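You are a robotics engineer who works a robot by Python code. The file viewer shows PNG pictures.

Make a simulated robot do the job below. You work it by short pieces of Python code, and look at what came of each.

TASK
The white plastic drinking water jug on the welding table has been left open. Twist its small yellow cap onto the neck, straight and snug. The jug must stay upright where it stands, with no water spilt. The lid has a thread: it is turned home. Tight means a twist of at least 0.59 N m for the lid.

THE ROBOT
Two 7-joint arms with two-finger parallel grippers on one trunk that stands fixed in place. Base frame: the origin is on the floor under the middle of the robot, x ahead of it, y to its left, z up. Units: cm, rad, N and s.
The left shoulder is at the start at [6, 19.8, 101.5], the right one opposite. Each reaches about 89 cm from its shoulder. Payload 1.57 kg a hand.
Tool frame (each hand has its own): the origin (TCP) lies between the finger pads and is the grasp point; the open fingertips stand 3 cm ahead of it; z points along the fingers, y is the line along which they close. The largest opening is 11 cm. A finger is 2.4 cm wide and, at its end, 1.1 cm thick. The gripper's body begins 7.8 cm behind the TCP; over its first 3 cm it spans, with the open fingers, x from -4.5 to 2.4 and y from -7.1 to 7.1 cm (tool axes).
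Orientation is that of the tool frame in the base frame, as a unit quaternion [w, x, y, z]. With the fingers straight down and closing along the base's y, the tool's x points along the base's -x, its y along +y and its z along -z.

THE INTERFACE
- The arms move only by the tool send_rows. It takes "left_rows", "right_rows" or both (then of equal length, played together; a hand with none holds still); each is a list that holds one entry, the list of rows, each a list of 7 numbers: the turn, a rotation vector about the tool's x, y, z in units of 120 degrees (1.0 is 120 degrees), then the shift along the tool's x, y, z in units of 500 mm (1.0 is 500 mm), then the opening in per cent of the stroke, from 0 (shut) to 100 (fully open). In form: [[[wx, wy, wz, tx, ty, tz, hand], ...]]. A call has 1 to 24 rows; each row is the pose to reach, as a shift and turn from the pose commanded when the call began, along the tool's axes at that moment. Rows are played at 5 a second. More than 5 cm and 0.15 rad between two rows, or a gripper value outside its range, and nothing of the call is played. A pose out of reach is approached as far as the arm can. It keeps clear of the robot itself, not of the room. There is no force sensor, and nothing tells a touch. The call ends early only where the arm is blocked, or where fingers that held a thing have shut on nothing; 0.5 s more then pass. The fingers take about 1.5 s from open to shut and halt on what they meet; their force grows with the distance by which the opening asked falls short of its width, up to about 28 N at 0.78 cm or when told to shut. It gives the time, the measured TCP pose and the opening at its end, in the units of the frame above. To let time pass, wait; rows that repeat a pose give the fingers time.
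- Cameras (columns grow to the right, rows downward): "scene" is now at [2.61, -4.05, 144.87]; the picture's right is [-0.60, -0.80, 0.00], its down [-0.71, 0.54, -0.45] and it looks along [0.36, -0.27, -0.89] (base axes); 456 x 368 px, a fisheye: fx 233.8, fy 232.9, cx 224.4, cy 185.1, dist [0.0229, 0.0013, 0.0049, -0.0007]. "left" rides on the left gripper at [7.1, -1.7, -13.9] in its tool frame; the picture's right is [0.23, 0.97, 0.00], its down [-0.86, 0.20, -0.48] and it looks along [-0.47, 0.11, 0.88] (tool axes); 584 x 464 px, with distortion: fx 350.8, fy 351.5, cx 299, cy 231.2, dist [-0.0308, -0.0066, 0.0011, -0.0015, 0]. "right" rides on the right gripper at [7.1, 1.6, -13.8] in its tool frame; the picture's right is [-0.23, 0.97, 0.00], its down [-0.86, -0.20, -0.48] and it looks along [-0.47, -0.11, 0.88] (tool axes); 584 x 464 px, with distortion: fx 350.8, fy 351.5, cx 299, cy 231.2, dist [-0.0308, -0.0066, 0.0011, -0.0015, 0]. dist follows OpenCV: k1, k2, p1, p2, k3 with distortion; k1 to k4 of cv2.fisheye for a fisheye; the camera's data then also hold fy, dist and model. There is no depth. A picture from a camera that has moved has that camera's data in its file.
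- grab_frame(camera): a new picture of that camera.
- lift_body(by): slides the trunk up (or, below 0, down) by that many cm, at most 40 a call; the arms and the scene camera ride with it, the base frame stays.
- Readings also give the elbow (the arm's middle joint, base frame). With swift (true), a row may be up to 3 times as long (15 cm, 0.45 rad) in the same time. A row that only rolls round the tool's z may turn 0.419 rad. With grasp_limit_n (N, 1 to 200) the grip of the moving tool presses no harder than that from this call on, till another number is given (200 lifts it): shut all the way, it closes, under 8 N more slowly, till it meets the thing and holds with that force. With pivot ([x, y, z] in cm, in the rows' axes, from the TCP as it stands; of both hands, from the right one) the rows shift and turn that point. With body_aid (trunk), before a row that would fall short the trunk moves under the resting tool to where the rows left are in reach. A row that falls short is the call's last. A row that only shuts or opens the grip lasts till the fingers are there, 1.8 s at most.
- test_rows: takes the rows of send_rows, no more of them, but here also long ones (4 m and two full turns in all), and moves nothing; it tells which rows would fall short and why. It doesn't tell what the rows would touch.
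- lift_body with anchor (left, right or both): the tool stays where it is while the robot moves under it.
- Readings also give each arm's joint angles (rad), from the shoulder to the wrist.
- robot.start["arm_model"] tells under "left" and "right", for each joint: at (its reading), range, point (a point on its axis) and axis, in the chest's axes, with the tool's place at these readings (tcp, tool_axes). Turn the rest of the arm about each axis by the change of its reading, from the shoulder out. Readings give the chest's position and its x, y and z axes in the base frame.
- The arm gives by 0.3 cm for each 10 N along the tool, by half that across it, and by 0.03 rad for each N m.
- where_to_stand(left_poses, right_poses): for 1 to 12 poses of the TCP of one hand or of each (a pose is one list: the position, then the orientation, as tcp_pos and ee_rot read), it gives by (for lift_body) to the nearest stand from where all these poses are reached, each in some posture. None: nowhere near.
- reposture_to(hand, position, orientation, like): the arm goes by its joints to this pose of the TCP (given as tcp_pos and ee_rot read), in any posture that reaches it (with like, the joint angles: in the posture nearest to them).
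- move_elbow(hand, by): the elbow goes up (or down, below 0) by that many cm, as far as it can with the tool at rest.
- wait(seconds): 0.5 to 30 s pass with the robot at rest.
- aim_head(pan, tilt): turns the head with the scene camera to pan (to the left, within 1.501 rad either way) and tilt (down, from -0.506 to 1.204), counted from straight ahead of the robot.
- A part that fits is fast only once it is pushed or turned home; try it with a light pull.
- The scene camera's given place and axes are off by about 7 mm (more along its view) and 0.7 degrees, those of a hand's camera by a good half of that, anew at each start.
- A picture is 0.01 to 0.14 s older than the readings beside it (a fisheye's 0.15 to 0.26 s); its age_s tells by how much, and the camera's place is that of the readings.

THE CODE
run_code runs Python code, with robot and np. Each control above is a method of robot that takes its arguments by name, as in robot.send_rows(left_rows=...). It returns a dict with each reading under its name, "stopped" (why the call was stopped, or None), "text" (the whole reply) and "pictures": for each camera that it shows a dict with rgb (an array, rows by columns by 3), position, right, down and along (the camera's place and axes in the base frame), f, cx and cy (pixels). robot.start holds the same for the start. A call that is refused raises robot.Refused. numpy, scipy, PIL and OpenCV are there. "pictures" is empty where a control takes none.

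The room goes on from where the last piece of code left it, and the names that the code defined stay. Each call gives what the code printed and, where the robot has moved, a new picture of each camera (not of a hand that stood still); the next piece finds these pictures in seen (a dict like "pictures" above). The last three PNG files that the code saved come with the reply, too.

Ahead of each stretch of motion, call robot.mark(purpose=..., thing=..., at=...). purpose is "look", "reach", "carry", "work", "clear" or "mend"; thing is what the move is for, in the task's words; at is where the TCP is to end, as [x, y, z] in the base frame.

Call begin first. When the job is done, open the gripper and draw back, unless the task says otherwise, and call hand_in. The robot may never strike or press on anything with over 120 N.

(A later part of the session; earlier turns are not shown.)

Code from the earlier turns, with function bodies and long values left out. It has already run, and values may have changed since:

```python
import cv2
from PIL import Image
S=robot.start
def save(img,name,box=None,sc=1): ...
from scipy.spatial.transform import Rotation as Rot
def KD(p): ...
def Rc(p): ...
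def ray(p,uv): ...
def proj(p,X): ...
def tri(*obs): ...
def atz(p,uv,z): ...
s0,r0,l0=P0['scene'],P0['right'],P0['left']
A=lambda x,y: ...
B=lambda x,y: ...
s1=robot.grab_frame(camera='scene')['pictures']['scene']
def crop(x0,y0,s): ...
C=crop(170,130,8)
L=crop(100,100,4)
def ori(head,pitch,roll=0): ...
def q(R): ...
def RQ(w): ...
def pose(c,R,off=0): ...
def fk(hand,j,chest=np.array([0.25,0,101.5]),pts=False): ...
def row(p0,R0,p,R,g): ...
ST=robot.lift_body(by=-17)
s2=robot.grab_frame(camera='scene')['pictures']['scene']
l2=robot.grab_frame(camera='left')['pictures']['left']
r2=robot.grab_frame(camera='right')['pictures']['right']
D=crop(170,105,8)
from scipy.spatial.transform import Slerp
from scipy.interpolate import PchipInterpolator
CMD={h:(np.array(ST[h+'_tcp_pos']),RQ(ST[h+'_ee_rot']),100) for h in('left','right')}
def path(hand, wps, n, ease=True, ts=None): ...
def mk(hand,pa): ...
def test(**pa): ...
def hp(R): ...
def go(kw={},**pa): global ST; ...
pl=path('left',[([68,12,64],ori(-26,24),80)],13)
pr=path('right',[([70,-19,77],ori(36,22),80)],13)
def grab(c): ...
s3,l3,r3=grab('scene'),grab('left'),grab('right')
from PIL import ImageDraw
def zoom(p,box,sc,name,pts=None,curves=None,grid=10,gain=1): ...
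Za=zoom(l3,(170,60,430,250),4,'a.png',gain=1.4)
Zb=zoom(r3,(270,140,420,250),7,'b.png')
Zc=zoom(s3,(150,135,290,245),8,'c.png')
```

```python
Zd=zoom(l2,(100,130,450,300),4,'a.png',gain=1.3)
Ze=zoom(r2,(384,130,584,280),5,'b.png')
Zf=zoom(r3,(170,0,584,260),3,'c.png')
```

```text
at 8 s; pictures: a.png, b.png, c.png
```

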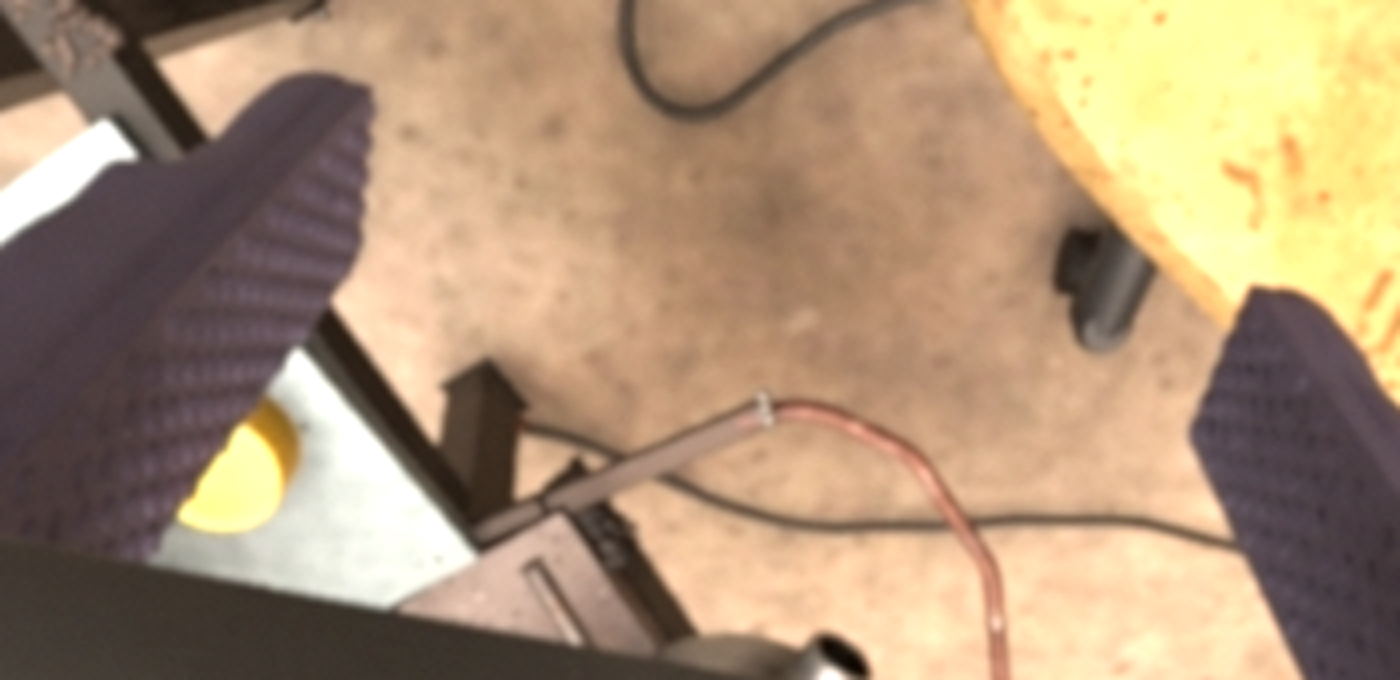

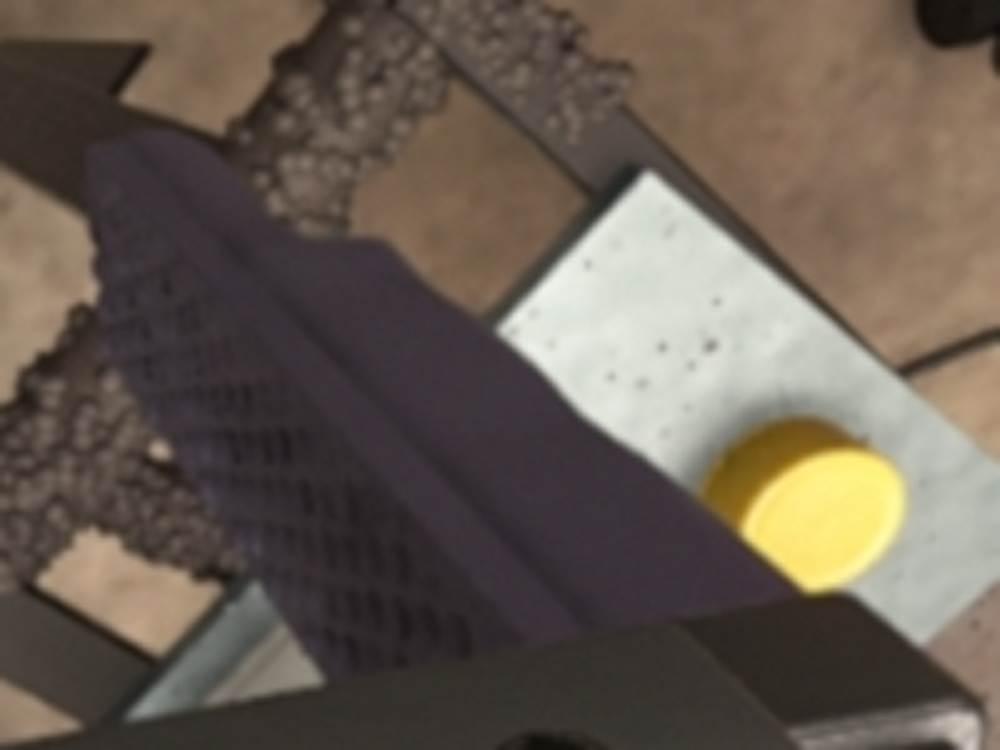

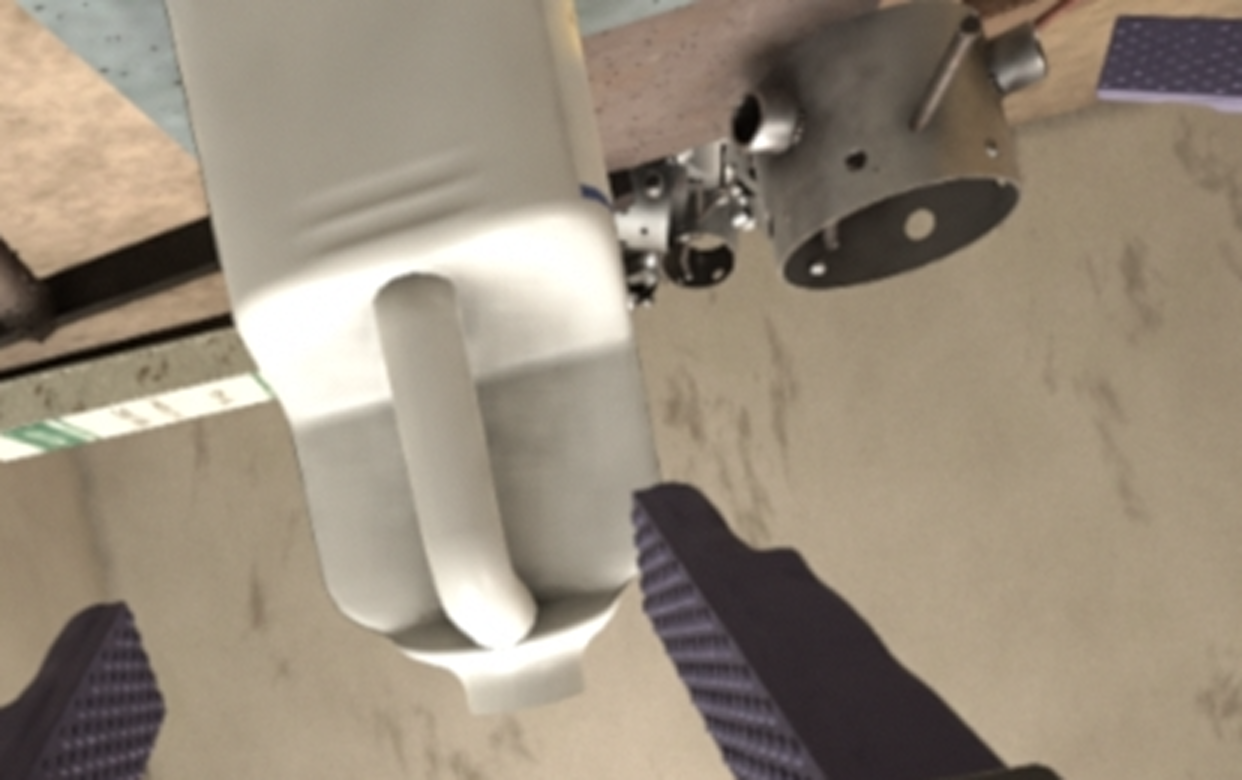

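```python
from scipy.optimize import least_squares
H=crop(0,0,2)
V={'s0':s0,'s1':s1,'s2':s2,'s3':s3,'l0':l0,'l2':l2,'l3':l3,'r0':r0,'r2':r2,'r3':r3}
ST3=dict(ST)
# camera-in-tool nominal from state 3
def toolpose(st,h): return np.array(st[h+'_tcp_pos']),RQ(st[h+'_ee_rot']).as_matrix()
CT={}
for h,p in(('left',l3),('right',r3)):
    t,R=toolpose(ST3,h);CT[h[0]]=(R.T@(p['position']-t),R.T@Rc(p));print(h,CT[h[0]][0].round(2))
def tool_of(v):
    p=V[v];c,Rct=CT[v[0]];R=Rc(p)@Rct.T;return p['position']-R@c,R
OBS={
'cap':[('s0',A(421,586)),('s1',C(329,772)),('s2',D(317,780)),('r0',B(605,397)),('l0',L(357,390)),('l3',Za(470,226)),('r2',Ze(824,518)),('l2',Zd(228,476))],
'c1':[('s0',A(530,660)),('s1',C(398,935)),('s2',D(396,953)),('r0',B(486,177)),('l0',L(283,115)),('r2',Ze(648,167)),('l2',Zd(108,118)),('l3',H(283,5))],
'c2':[('s0',A(333,632)),('s1',C(192,756)),('s2',D(168,773)),('r0',B(767,402)),('l0',L(553,466)),('l2',Zd(481,556)),('l3',Za(985,215))],
'c3':[('s0',A(636,380)),('s1',C(700,685)),('s2',D(731,702)),('r0',B(98,634))],
'spot':[('r0',B(534,289)),('r2',Ze(710,346)),('l3',H(463,112))],
'drop':[('l3',Za(255,515)),('s2',D(420,655))],
'neck':[('s1',C(490,395)),('s2',D(503,338)),('r3',Zb(533,659))],
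'h1':[('r3',H(228,171)),('s3',Zc(880,235))],
'h2':[('r3',H(288,220)),('s3',Zc(795,152))],
'ring':[('l0',L(733,715)),('r3',Zf(900,231)),('s3',Zc(140,350)),('s0',A(160,602))],
'tie':[('l0',L(772,348)),('l2',Zd(765,408)),('r0',B(963,197))],
'hfoot':[('r3',Zf(416,296)),('s3',Zc(753,358))],
}
# fingertip corners: (view, view giving tool pose, sx, sy, opening, uv)
TIP=[('l2','l2',1,-1,11,Zd(373,90)),('l2','l2',-1,-1,11,Zd(358,265)),('l2','l2',1,1,11,Zd(1253,285)),('l2','l2',-1,1,11,Zd(1189,437)),
('l3','l3',1,-1,8.9,Za(179,385)),('l3','l3',1,1,8.9,Za(894,548)),('l3','l3',-1,1,8.9,Za(834,696)),
('r3','r3',1,1,8.9,Zb(777,168)),('r3','r3',-1,1,8.9,Zb(802,440)),('r3','r3',1,-1,8.9,Zf(125,601)),('r3','r3',-1,-1,8.9,Zf(166,712)),
('r2','r2',1,1,11,Ze(84,150)),('r2','r2',-1,1,11,Ze(105,350)),
('r3','l3',1,1,8.9,Zf(1117,17)),('r3','l3',-1,1,8.9,Zf(1098,90))]
def cor(v,m):
    p=dict(V[v]) if isinstance(v,str) else dict(v);R=Rc(p)
    p['position']=p['position']+R@m[:3];R=R@Rot.from_rotvec(m[3:]).as_matrix()
    p['right'],p['down'],p['along']=R.T;return p
def BA(verbose=True):
    global M,PT,TP
    names=list(OBS);x0=np.concatenate([np.zeros(18),[1.2,3,0,0]]+[tri(*[(V[v],uv) for v,uv in OBS[n]])[0] for n in names])
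    def res(x,pr=False):
        M={'s':x[:6],'l':x[6:12],'r':x[12:18]};w,zt,dy,dx=x[18:22];out=[]
        CV={v:cor(v,M[v[0]]) for v in V}
        for i,n in enumerate(names):
            e=[proj(CV[v],x[22+3*i:25+3*i])[0]-uv for v,uv in OBS[n]];out+=[a/.5 for a in e]
            if pr: print(n,x[22+3*i:25+3*i].round(2),[(o[0],round(float(np.linalg.norm(a)),1)) for o,a in zip(OBS[n],e)])
        ee=[]
        for v,tv,sx,sy,op,uv in TIP:
            t,R=tool_of(tv);e=proj(CV[v],t+R@[sx*w+dx,sy*(op/2+dy),zt])[0]-uv;out.append(e/1.0);ee.append(e.round(1).tolist())
        if pr: print(ee)
        out+=[x[:3]/[.5,.5,.8],x[3:6]/.009,x[6:9]/.3,x[9:12]/.005,x[12:15]/.3,x[15:18]/.005,[(w-1.2)/.2,(zt-3)/.15,dy/.1,dx/.03]]
        return np.concatenate(out)
    o=least_squares(res,x0,loss='soft_l1',f_scale=2,x_scale='jac');x=o.x;res(x,verbose)
    M={'s':x[:6],'l':x[6:12],'r':x[12:18]};TP=x[18:22];PT={n:x[22+3*i:25+3*i] for i,n in enumerate(names)}
    print({k:(m[:3].round(2),np.degrees(m[3:]).round(2)) for k,m in M.items()},TP.round(2))
BA()
cv_=lambda v:cor(v,M[v[0]])
def width(v,a,b,X):
    o,d1=ray(cv_(v),a);o,d2=ray(cv_(v),b);return np.linalg.norm(d1-d2)*np.linalg.norm(X-o)
print('cap d',width('l3',Za(346,198),Za(596,252),PT['cap']),'neck d',width('r3',Zb(402,686),Zb(664,631),PT['neck']),'handle',width('r3',Zf(375,305),Zf(457,290),PT['hfoot']),'jug w',width('r3',Zf(295,430),Zf(633,340),np.array([85,-4,68])))
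```

```text
left [  6.98  -1.55 -13.92]
right [  7.3    1.83 -13.8 ]
cap [77.72  5.67 57.07] [('s0', 0.3), ('s1', 0.1), ('s2', 0.3), ('r0', 0.3), ('l0', 0.5), ('l3', 0.9), ('r2', 0.5), ('l2', 2.8)]
c1 [67.06  1.26 54.9 ] [('s0', 0.1), ('s1', 0.3), ('s2', 0.4), ('r0', 0.4), ('l0', 0.3), ('r2', 0.4), ('l2', 1.1), ('l3', 0.3)]
c2 [80.67 14.47 54.93] [('s0', 0.2), ('s1', 0.1), ('s2', 0.4), ('r0', 0.5), ('l0', 0.3), ('l2', 0.3), ('l3', 0.3)]
c3 [ 86.46 -18.59  54.73] [('s0', 0.1), ('s1', 0.1), ('s2', 0.4), ('r0', 0.1)]
spot [72.69  3.27 54.99] [('r0', 0.2), ('r2', 0.1), ('l3', 0.0)]
drop [ 8.143e+01 -5.000e-02  6.320e+01] [('l3', 0.1), ('s2', 0.3)]
neck [85.77 -4.26 80.65] [('s1', 0.4), ('s2', 0.4), ('r3', 0.0)]
h1 [107.31 -20.59  56.1 ] [('r3', 0.0), ('s3', 0.0)]
h2 [116.89 -15.73  56.52] [('r3', 0.1), ('s3', 0.2)]
ring [86.46 24.76 63.46] [('l0', 0.3), ('r3', 0.2), ('s3', 0.7), ('s0', 0.2)]
tie [72.8  23.25 54.14] [('l0', 0.4), ('l2', 0.4), ('r0', 0.2)]
hfoot [80.64 -9.24 67.78] [('r3', 0.0), ('s3', 0.1)]
[[0.3, -0.3], [0.1, -1.2], [-0.6, 0.0], [-0.4, -0.5], [0.4, 0.7], [0.0, -0.1], [0.2, 0.9], [-0.4, -0.0], [1.0, 1.2], [-0.2, 0.1], [-0.4, -0.4], [0.1, -0.4], [-0.2, 0.1], [0.3, 0.1], [-0.1, 0.2]]
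{'s': (array([ 0.07,  0.12, -0.33]), array([-0.21,  0.59,  0.39])), 'l': (array([-0.11, -0.17,  0.21]), array([-0.29, -0.21, -0.09])), 'r': (array([-0.15,  0.46, -0.66]), array([ 0.87,  0.19, -0.3 ]))} [1.15 2.93 0.13 0.  ]
cap d 4.769324546348318 neck d 4.090695818212454 handle 2.3595654879107526 jug w 11.968974981059903
at 8 s; pictures: none, as the robot has not moved
```

```python
g=robot.grab_frame(camera='left');print(g['text']);print(g.keys())
for h,p,st in(('left',l0,S),('right',r0,S),('left',l3,ST3),('right',r3,ST3),('left',ST3['pictures'].get('left'),ST3),('right',ST3['pictures'].get('right'),ST3),('left',g['pictures']['left'],ST3),('right',grab('right'),ST3)):
    if p is None: continue
    t,R=toolpose(st,h);print(h,p['position'],(R.T@(p['position']-t)).round(2),(R.T@Rc(p)).T.round(4).tolist())
for h in('left','right'):
    p,R=fk(h,ST3[h+'_joint angles'],np.array(ST3['chest position']));print(p,hp(R))
```

```text
taken
dict_keys(['stopped', 'text', 'taken', 'pictures'])
left [ 49.67  19.44 114.06] [  7.02  -1.48 -13.96] [[0.2252, 0.9743, -0.0004], [-0.8565, 0.1978, -0.4766], [-0.4644, 0.1076, 0.8791]]
right [ 47.93 -23.54 115.7 ] [  7.07   1.56 -13.77] [[-0.226, 0.9741, -0.0019], [-0.8549, -0.1993, -0.4789], [-0.4669, -0.1066, 0.8779]]
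left [53.23 17.47 63.48] [  6.98  -1.55 -13.92] [[0.2272, 0.9739, 0.0012], [-0.8547, 0.2001, -0.4791], [-0.4668, 0.1078, 0.8778]]
right [ 56.24 -26.71  75.59] [  7.3    1.83 -13.8 ] [[-0.2281, 0.9736, -0.0003], [-0.8547, -0.2003, -0.479], [-0.4663, -0.109, 0.8779]]
left [53.23 17.47 63.48] [  6.98  -1.55 -13.92] [[0.2272, 0.9739, 0.0012], [-0.8547, 0.2001, -0.4791], [-0.4668, 0.1078, 0.8778]]
right [ 56.24 -26.71  75.59] [  7.3    1.83 -13.8 ] [[-0.2281, 0.9736, -0.0003], [-0.8547, -0.2003, -0.479], [-0.4663, -0.109, 0.8779]]
[67.68145392 12.08955855 64.29730876] [-25.87  23.91   0.06]
[ 69.46596545 -19.03623201  77.21070295] [3.596e+01 2.191e+01 2.000e-02]
at 8 s; pictures: none, as the robot has not moved
```

```python
def orth(M_): return Rot.from_matrix(M_).as_matrix()
CT={'l':(np.array([7.1,-1.65,-13.88]),orth(np.array([[0.2265,0.974,0.0],[-0.855,0.199,-0.4785],[-0.466,0.108,0.878]]).T)),
    'r':(np.array([7.1,1.65,-13.82]),orth(np.array([[-0.2265,0.974,0.0],[-0.855,-0.199,-0.4785],[-0.466,-0.108,0.878]]).T))}
def fixcam(p,st,h):
    t,R=toolpose(st,h);c,Rct=CT[h[0]];p=dict(p);p['position']=t+R@c;p['right'],p['down'],p['along']=(R@Rct).T;return p
ST2={'left_tcp_pos':[56.65,20.95,83.01],'left_ee_rot':[-0.0006,0,1,0],'right_tcp_pos':[54.96,-25.08,84.92],'right_ee_rot':[-0.0004,0,1,0]}
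for k,p,st,h in(('l0',l0,S,'left'),('r0',r0,S,'right'),('l2',l2,ST2,'left'),('r2',r2,ST2,'right'),('l3',l3,ST3,'left'),('r3',r3,ST3,'right')): V[k]=fixcam(p,st,h)
OBS['cap']=OBS['cap'][:-1]
BA()
def circ(c,r,n=60): a=np.linspace(0,2*np.pi,n,endpoint=False);return np.array(c)+r*np.stack([np.cos(a),np.sin(a),0*a],1)
c=PT['cap'];zp=PT['spot'][2]
zoom(l3,(240,60,340,140),10,'a.png',curves=[proj(cv_('l3'),circ(c,2.38)),proj(cv_('l3'),circ([c[0],c[1],zp],2.38))],gain=1.3)
n=PT['neck'];hf=PT['hfoot']
zoom(r3,(260,80,400,250),6,'b.png',curves=[proj(cv_('r3'),circ(n,2.05,30)),proj(cv_('r3'),circ(n-[0,0,1.9],2.05,30))]+[proj(cv_('r3'),circ(hf+[0,0,k],1.17,24)) for k in(0,3,6,9)])
```

```text
cap [77.63  5.68 57.04] [('s0', 0.3), ('s1', 0.2), ('s2', 0.3), ('r0', 0.1), ('l0', 0.7), ('l3', 0.3), ('r2', 0.2)]
c1 [66.98  1.33 54.86] [('s0', 0.2), ('s1', 0.1), ('s2', 0.5), ('r0', 0.1), ('l0', 0.8), ('r2', 0.1), ('l2', 0.6), ('l3', 0.1)]
c2 [80.61 14.54 54.89] [('s0', 0.3), ('s1', 0.1), ('s2', 0.4), ('r0', 0.5), ('l0', 0.1), ('l2', 0.6), ('l3', 0.2)]
c3 [ 86.25 -18.58  54.85] [('s0', 0.2), ('s1', 0.1), ('s2', 0.4), ('r0', 0.0)]
spot [72.62  3.33 54.94] [('r0', 0.4), ('r2', 0.3), ('l3', 0.0)]
drop [ 8.145e+01 -5.000e-02  6.310e+01] [('l3', 0.1), ('s2', 0.3)]
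neck [85.74 -4.3  80.67] [('s1', 0.5), ('s2', 0.3), ('r3', 0.1)]
h1 [107.24 -20.66  56.12] [('r3', 0.0), ('s3', 0.1)]
h2 [116.83 -15.81  56.56] [('r3', 0.1), ('s3', 0.3)]
ring [86.47 24.76 63.48] [('l0', 0.2), ('r3', 0.1), ('s3', 0.7), ('s0', 0.3)]
tie [72.77 23.35 54.07] [('l0', 0.6), ('l2', 0.4), ('r0', 0.1)]
hfoot [80.63 -9.26 67.77] [('r3', 0.0), ('s3', 0.2)]
[[0.2, -0.1], [0.1, -0.8], [-0.7, -0.2], [-0.3, -0.7], [0.3, 0.9], [0.1, -0.3], [0.3, 0.8], [-0.4, 0.0], [1.1, 1.2], [-0.2, 0.3], [-0.4, -0.4], [0.1, -0.4], [-0.2, 0.1], [0.2, -0.1], [-0.3, 0.1]]
{'s': (array([-0.04,  0.12, -0.43]), array([-0.23,  0.65,  0.41])), 'l': (array([-0.09,  0.04,  0.19]), array([-0.08, -0.09,  0.02])), 'r': (array([ 0.01,  0.21, -0.83]), array([ 0.75,  0.07, -0.2 ]))} [1.15 2.95 0.15 0.01]
at 8 s; pictures: a.png, b.png
```

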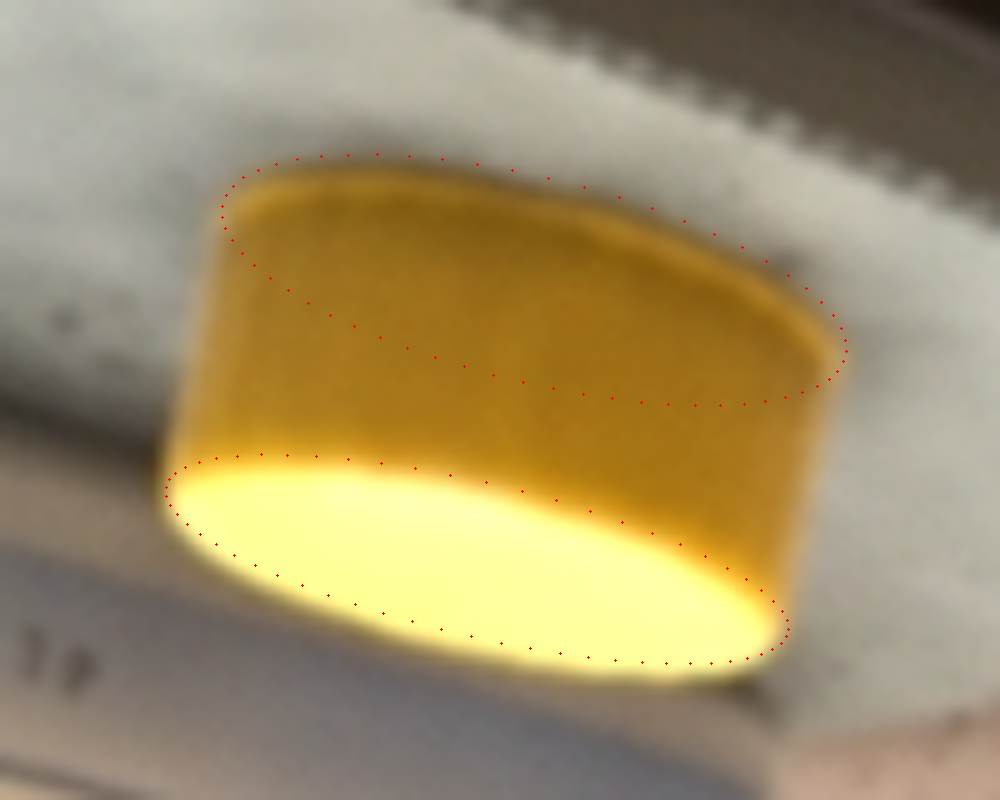

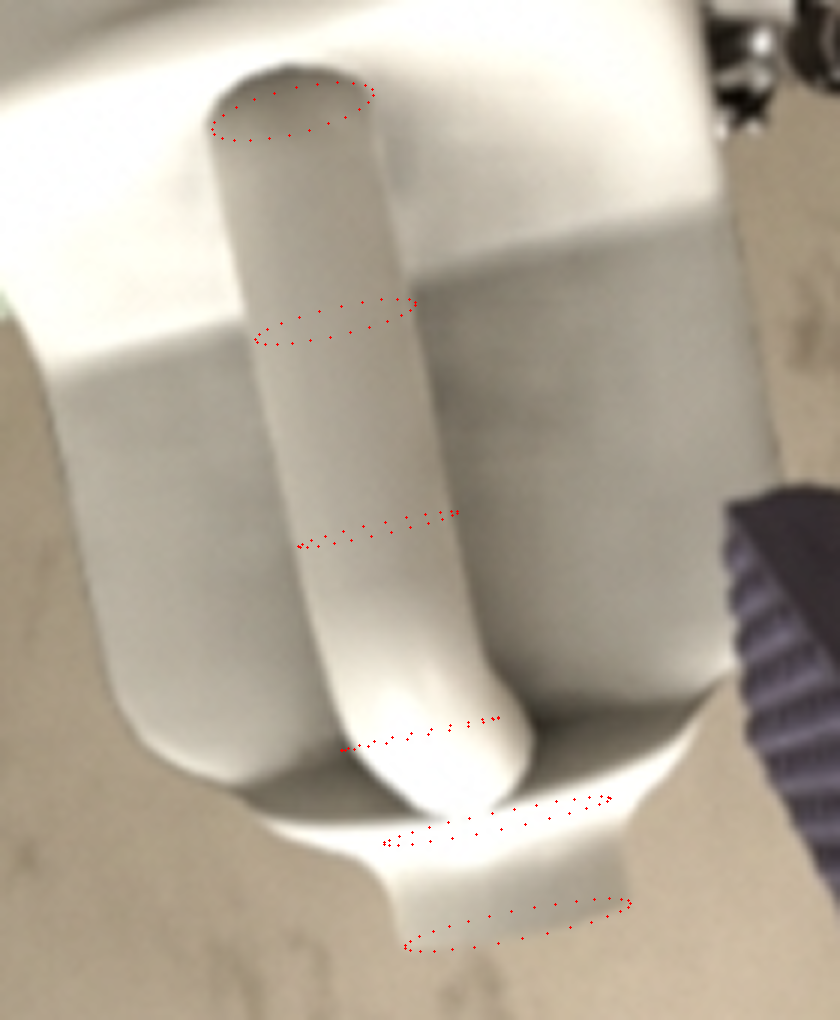

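```python
OFF=1.2;PIT=10
def at(c,h,p=PIT,g=0,off=OFF): R=ori(h,p);return (np.array(c,float)-R.apply([0,0,off]),R,g)
CAP=np.array([77.63,5.68,56.68]);NK=np.array([85.74,-4.3,80.5]);HD=np.array([80.63,-9.26,69.8])
for rh,rp in((45,0),(55,0),(52,-8)):
  for h0 in (5,10,16):
    pl=path('left',[at(CAP,-30,g=70),at([75,6,84],-15,g=42),at(NK+[0,0,3],h0,g=42),at(NK,h0,g=42),at(NK,h0,g=65),at(NK,-17,g=65),at(NK,-49,g=65)],21,False,np.arange(8)/7)
    pr=path('right',[at(HD,rh,rp,20,1.0)]*7,21,False,np.arange(8)/7)
    print(rh,rp,h0,test(left=pl,right=pr))
zoom(s1,(110,130,200,220),10,'a.png',gain=1.8)
zoom(s0,(120,10,210,110),10,'b.png',gain=1.8)
```

```text
45 0 5 every row is in reach
45 0 10 every row is in reach
45 0 16 every row is in reach
55 0 5 every row is in reach
55 0 10 every row is in reach
55 0 16 every row is in reach
52 -8 5 every row is in reach
52 -8 10 every row is in reach
52 -8 16 every row is in reach
at 8 s; pictures: scene, a.png, b.png
```

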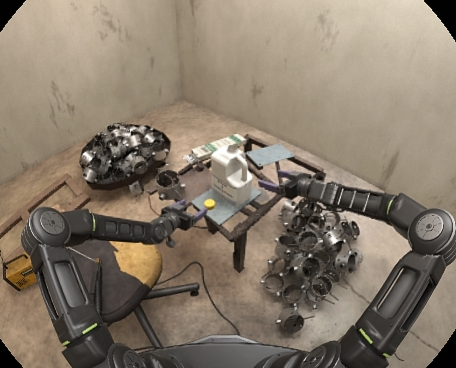

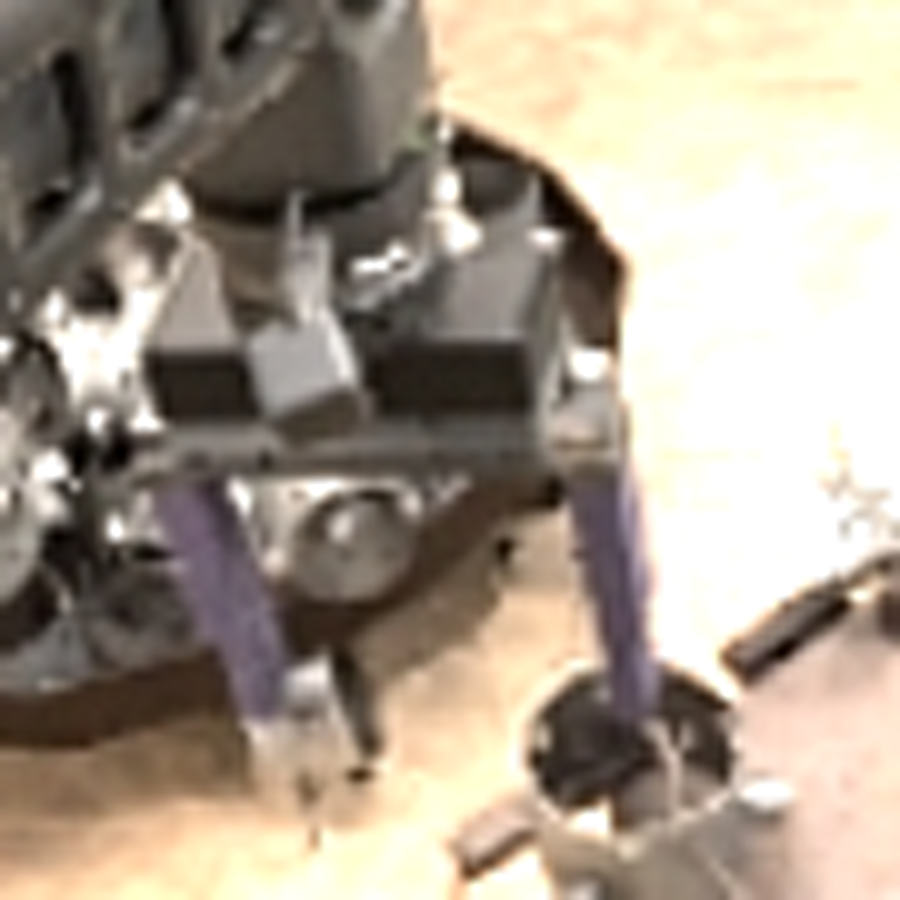

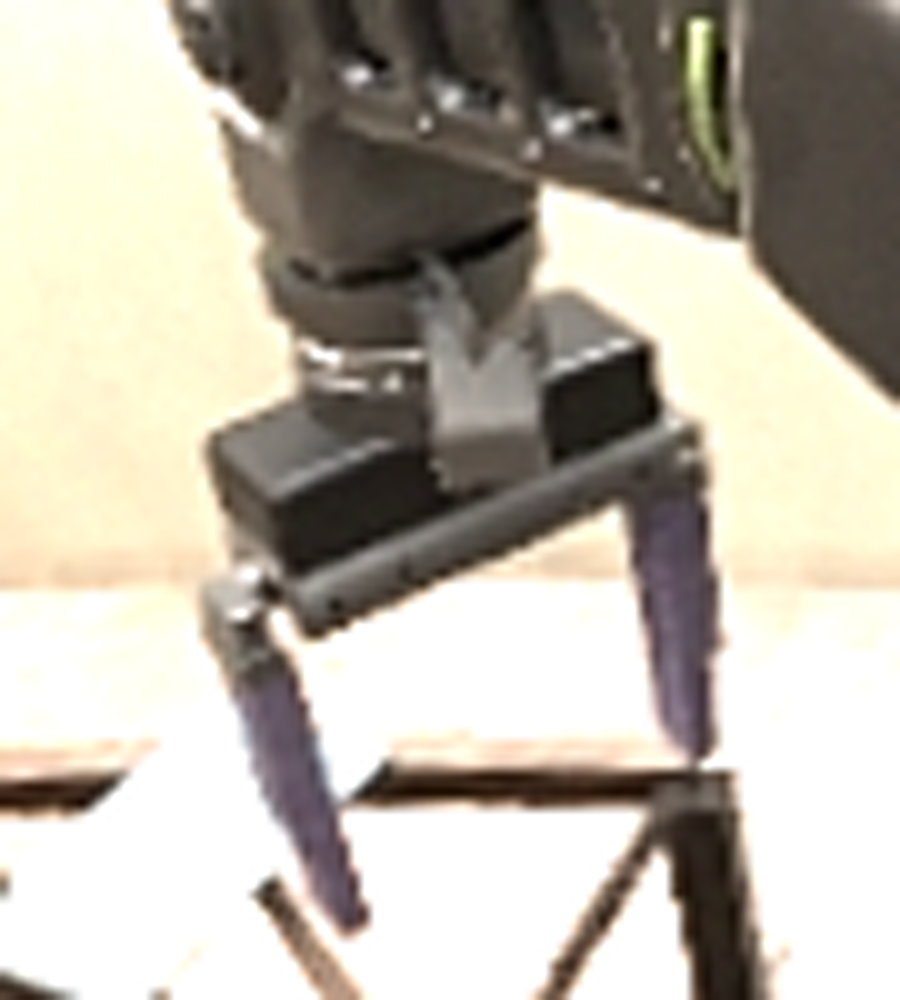

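```python
G=at(CAP,-30,g=68)
robot.mark(purpose="reach",thing="yellow cap",at=G[0].tolist())
pl=path('left',[at(CAP+[-3.0,1.75,1.5],-30,12,68),G],8,ts=[0,.62,1])
print(test(left=pl));go(left=pl)
def shot(k,h):
    V[k]=fixcam(grab(h),ST,h);return V[k]
shot('l4','left');V['s4']=grab('scene')
c=PT['cap']
zoom(V['l4'],(180,130,420,310),5,'a.png',curves=[proj(cv_('l4'),circ([c[0],c[1],z],2.38)) for z in(55,57.07)],gain=1.3)
zoom(V['s4'],(150,135,290,245),7,'b.png')
```

```text
every row is in reach
t 9.8 stopped None chest [0.24, -0.07, 84.38]
left [76.65, 6.19, 56.86] err [ 0.04 -0.08 -0.03] hpr [-3.021e+01  9.740e+00 -2.000e-02] cmd [-30.  10.  -0.] open 7.4 [0.527, 1.408, 0.583, 1.337, -0.99, -0.536, -0.326]
at 10 s; pictures: scene, left, a.png, b.png
```

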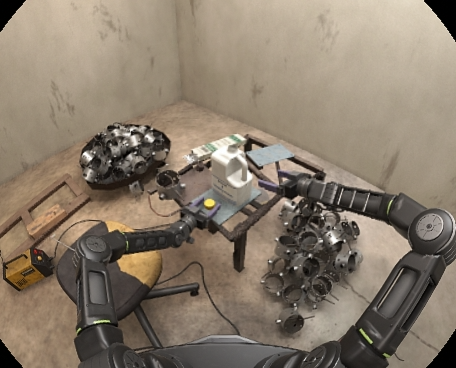

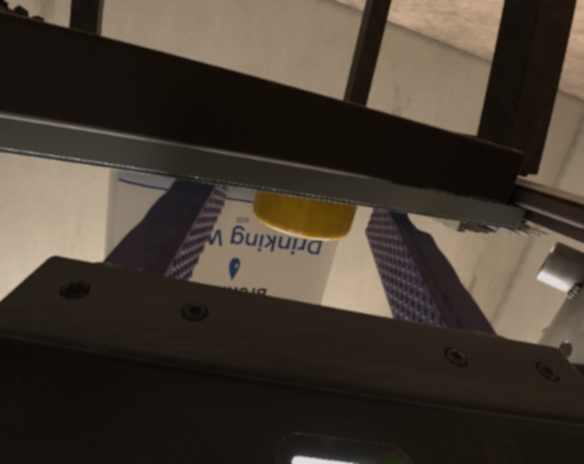

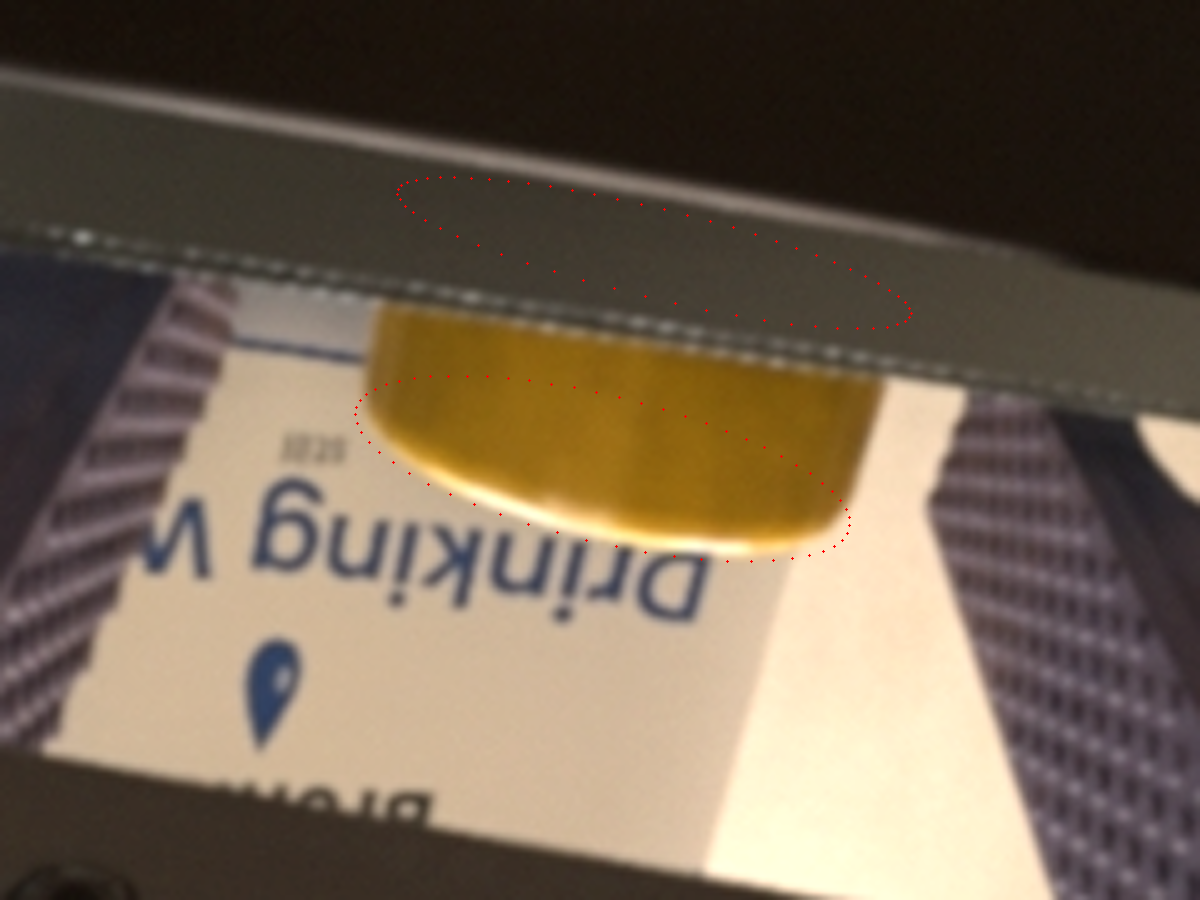

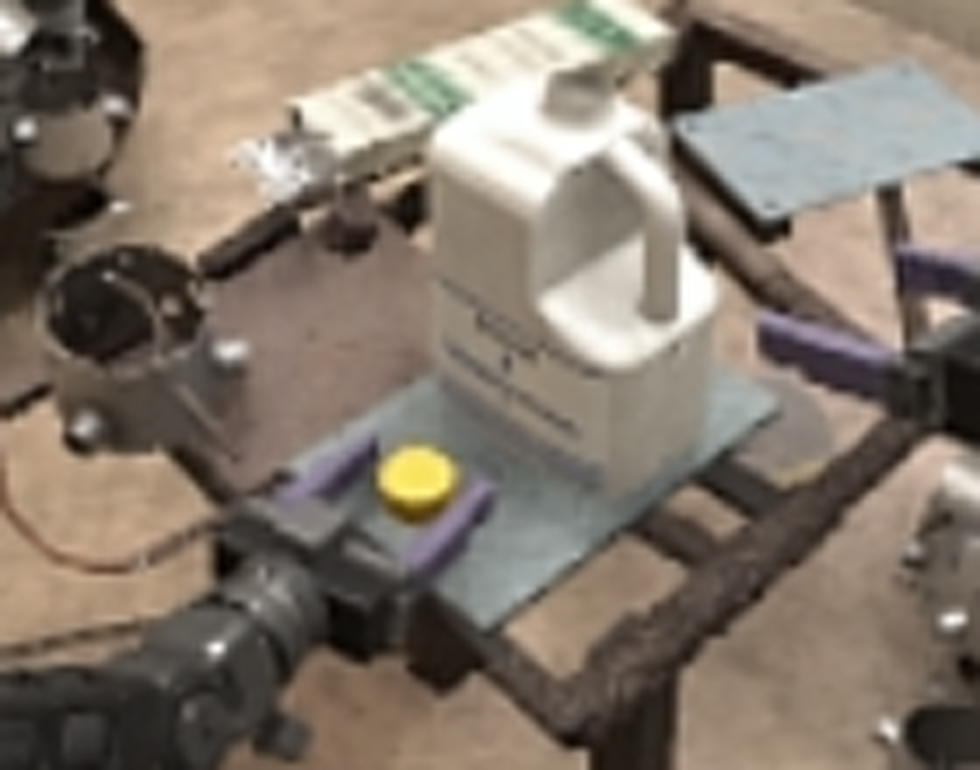

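```python
go(left=[at(CAP,-30,g=0)])
STG=dict(ST);shot('l5','left')
if 4.2<ST['left_opening']<5.1:
    Hv=at([85.74,-4.3,84.2],-12)
    robot.mark(purpose="carry",thing="yellow cap",at=Hv[0].tolist())
    pl=path('left',[at(CAP+[-.2,.2,6],-30),at([77.6,5.4,77],-23),at([80.3,2.0,84.2],-17),Hv],17)
    print(test(left=pl));go(left=pl)
    shot('l6','left');shot('r6','right');V['s6']=grab('scene');ST6=dict(ST)
    Zg=zoom(V['l6'],(190,110,410,280),5,'a.png',gain=1.2)
    Zh=zoom(V['r6'],(290,190,410,290),9,'b.png')
    Zi=zoom(V['s6'],(180,110,280,200),9,'c.png')
```

```text
t 11.3 stopped None chest [0.23, -0.07, 84.38]
left [76.65, 6.24, 56.91] err [ 0.04 -0.03  0.02] hpr [-30.04  10.13  -0.11] cmd [-30.  10.  -0.] open 4.62 [0.527, 1.405, 0.581, 1.339, -0.986, -0.532, -0.326]
every row is in reach
t 15.3 stopped None chest [0.23, -0.11, 84.38]
left [84.46, -4.27, 84.44] err [-0.12 -0.22  0.03] hpr [-12.2   10.06   0.23] cmd [-12.  10.   0.] open 4.62 [-0.237, 1.03, 0.182, 1.126, 0.553, -0.426, -0.977]
at 15 s; pictures: scene, left, a.png, b.png, c.png
```

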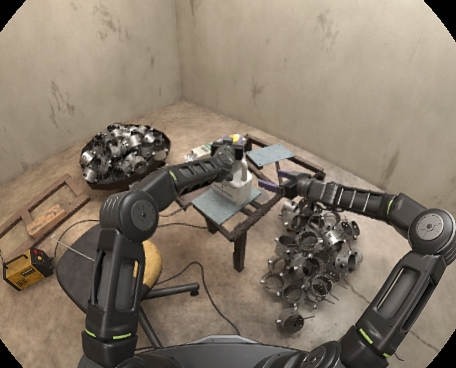

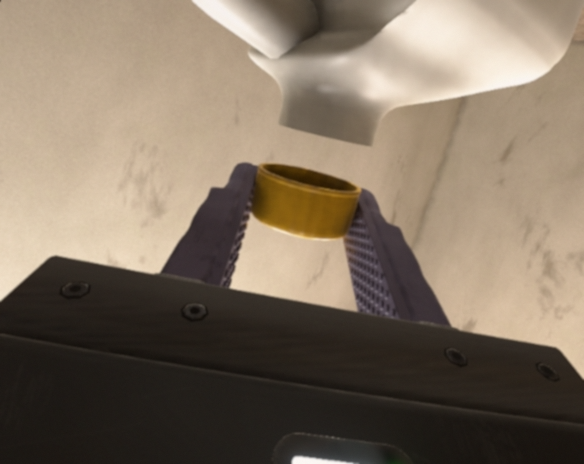

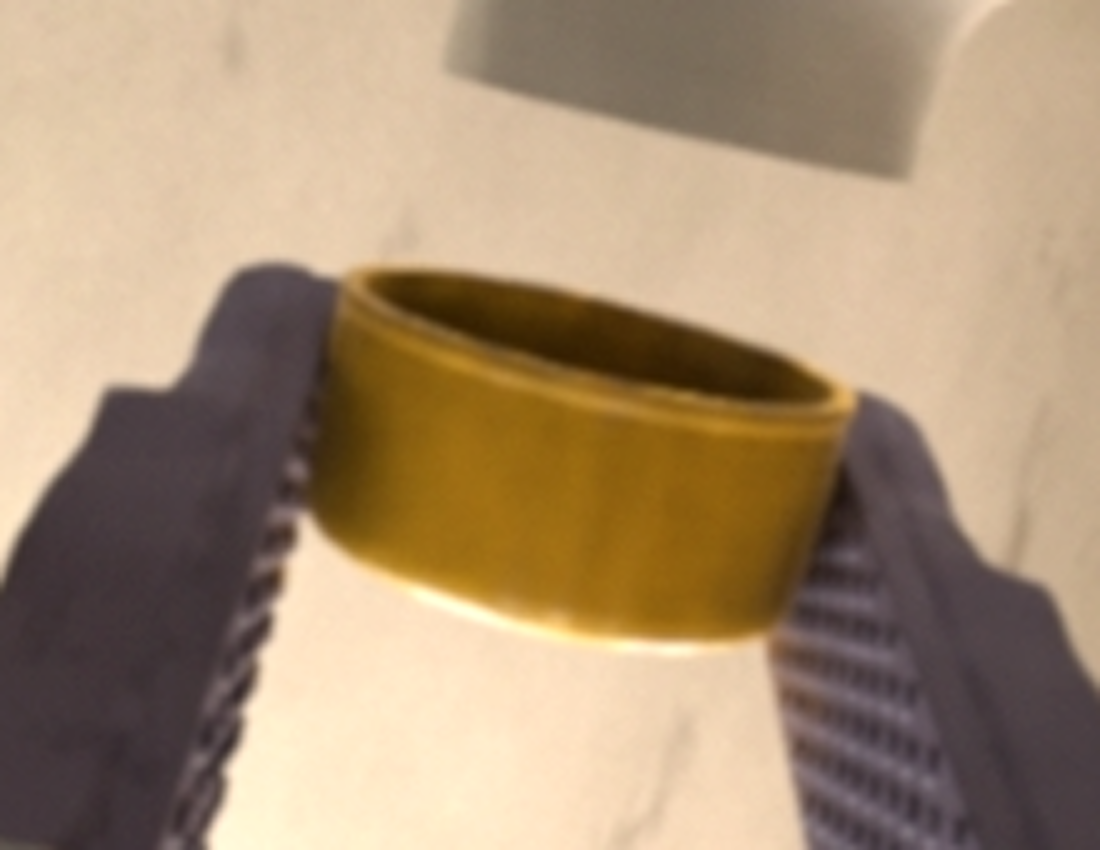

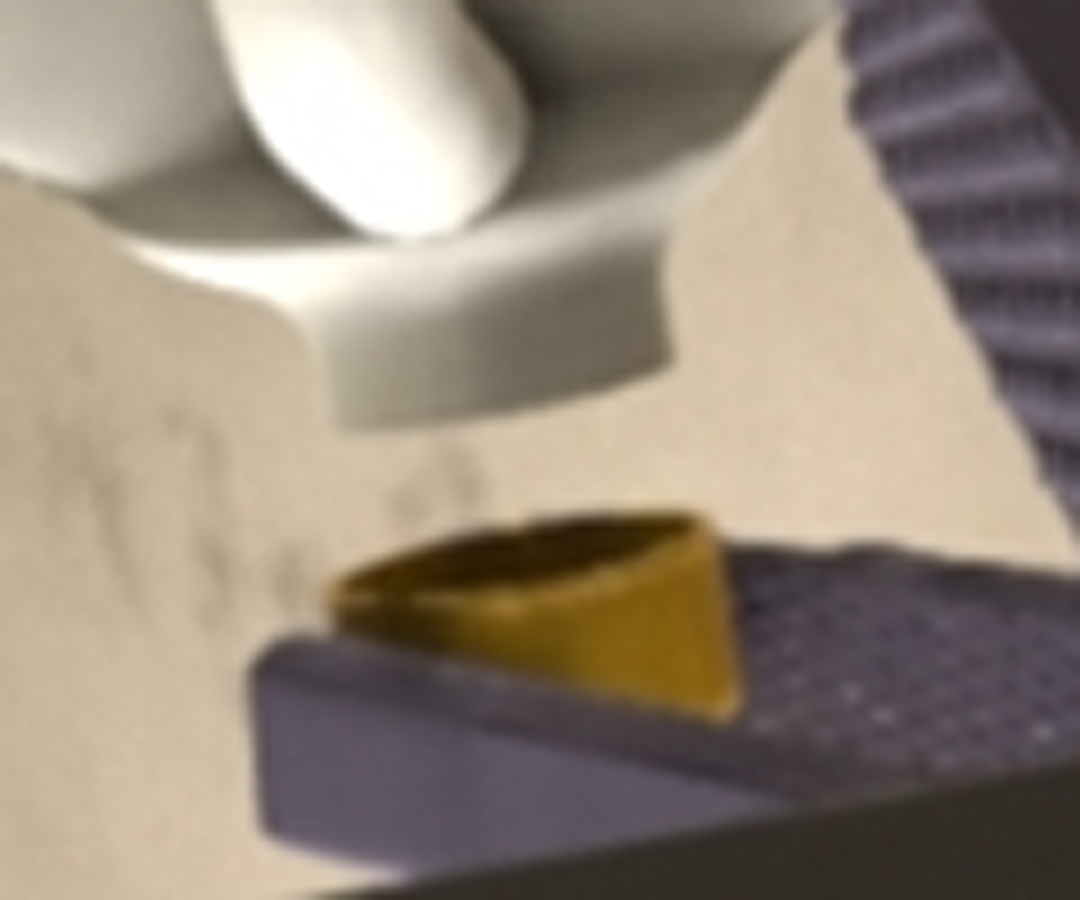

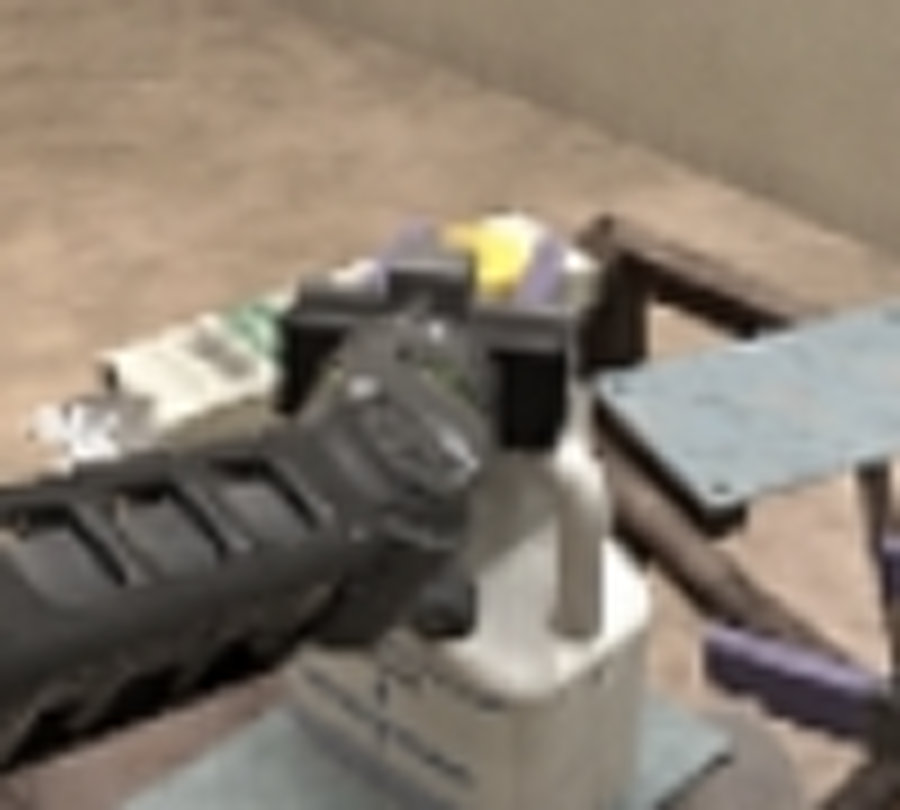

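```python
mid=lambda a,b:(np.array(a)+np.array(b))/2
nl=(Zg(443,70),Zg(911,181));nr=(Zh(336,432),Zh(677,360))
cl=(Zg(345,281),Zg(857,402));cr=(Zh(326,603),Zh(716,522))
OBS['neck']=[('s1',C(490,395)),('s2',D(503,338)),('r6',mid(*nr)),('l6',mid(*nl))]
OBS['rim']=[('r6',mid(*cr)),('l6',mid(*cl))]
Z4=crop(180,130,5);OBS['drop'].append(('l4',Z4(270,687)))
BA()
n=PT['neck'];c=PT['rim']
print('neck d',width('l6',*nl,n),width('r6',*nr,n),'cap d',width('l6',*cl,c),width('r6',*cr,c))
t,R=toolpose(ST6,'left');rim_t=R.T@(c-t);print('rim in tool',rim_t,'expected',ori(-30,10).inv().apply(np.array([*PT['cap'][:2],55.0])-STG['left_tcp_pos']))
print('neck-rim',n-c)
cur=lambda v:[proj(cv_(v),circ(c,2.38)),proj(cv_(v),circ(c+[0,0,2.05],2.35)),proj(cv_(v),circ(n,2.06))]
zoom(V['l6'],(210,90,410,250),6,'a.png',curves=cur('l6'));zoom(V['r6'],(290,190,410,290),9,'b.png',curves=cur('r6'))
```

```text
cap [77.6   5.68 57.05] [('s0', 0.3), ('s1', 0.1), ('s2', 0.3), ('r0', 0.2), ('l0', 0.7), ('l3', 0.2), ('r2', 0.2)]
c1 [66.96  1.34 54.89] [('s0', 0.2), ('s1', 0.1), ('s2', 0.5), ('r0', 0.2), ('l0', 0.8), ('r2', 0.1), ('l2', 0.5), ('l3', 0.1)]
c2 [80.57 14.54 54.91] [('s0', 0.3), ('s1', 0.1), ('s2', 0.5), ('r0', 0.5), ('l0', 0.1), ('l2', 0.6), ('l3', 0.2)]
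c3 [ 86.14 -18.55  54.88] [('s0', 0.2), ('s1', 0.2), ('s2', 0.3), ('r0', 0.0)]
spot [72.59  3.34 54.97] [('r0', 0.5), ('r2', 0.4), ('l3', 0.0)]
drop [ 8.146e+01 -8.000e-02  6.310e+01] [('l3', 0.3), ('s2', 0.3), ('l4', 0.2)]
neck [85.74 -4.3  80.57] [('s1', 0.5), ('s2', 0.3), ('r6', 0.5), ('l6', 0.2)]
h1 [107.19 -20.62  56.08] [('r3', 0.0), ('s3', 0.1)]
h2 [116.78 -15.77  56.5 ] [('r3', 0.1), ('s3', 0.3)]
ring [86.42 24.75 63.47] [('l0', 0.2), ('r3', 0.1), ('s3', 0.7), ('s0', 0.3)]
tie [72.71 23.33 54.13] [('l0', 0.6), ('l2', 0.4), ('r0', 0.1)]
hfoot [80.6  -9.26 67.77] [('r3', 0.0), ('s3', 0.2)]
rim [85.82 -4.53 82.61] [('r6', 0.2), ('l6', 0.1)]
[[0.4, -0.3], [0.2, -1.1], [-0.7, -0.3], [-0.3, -0.7], [0.5, 0.7], [0.1, -0.3], [0.4, 0.7], [-0.4, 0.1], [1.1, 1.3], [-0.3, 0.6], [-0.4, -0.1], [0.1, -0.3], [-0.1, 0.2], [0.1, -0.0], [-0.2, 0.1]]
{'s': (array([-0.  ,  0.11, -0.37]), array([-0.26,  0.62,  0.42])), 'l': (array([-0.09,  0.09,  0.19]), array([ 0.  , -0.08, -0.01])), 'r': (array([ 0.  ,  0.24, -0.8 ]), array([ 0.84,  0.08, -0.14]))} [1.15 2.92 0.14 0.  ]
neck d 4.232072198310488 4.139688313178876 cap d 4.822963670704452 4.749618885998233
rim in tool [1.56244952 0.02836008 1.67760951] expected [ 1.68949941 -0.00648144  1.41762433]
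neck-rim [-0.07655385  0.22957767 -2.03519501]
at 15 s; pictures: a.png, b.png
```

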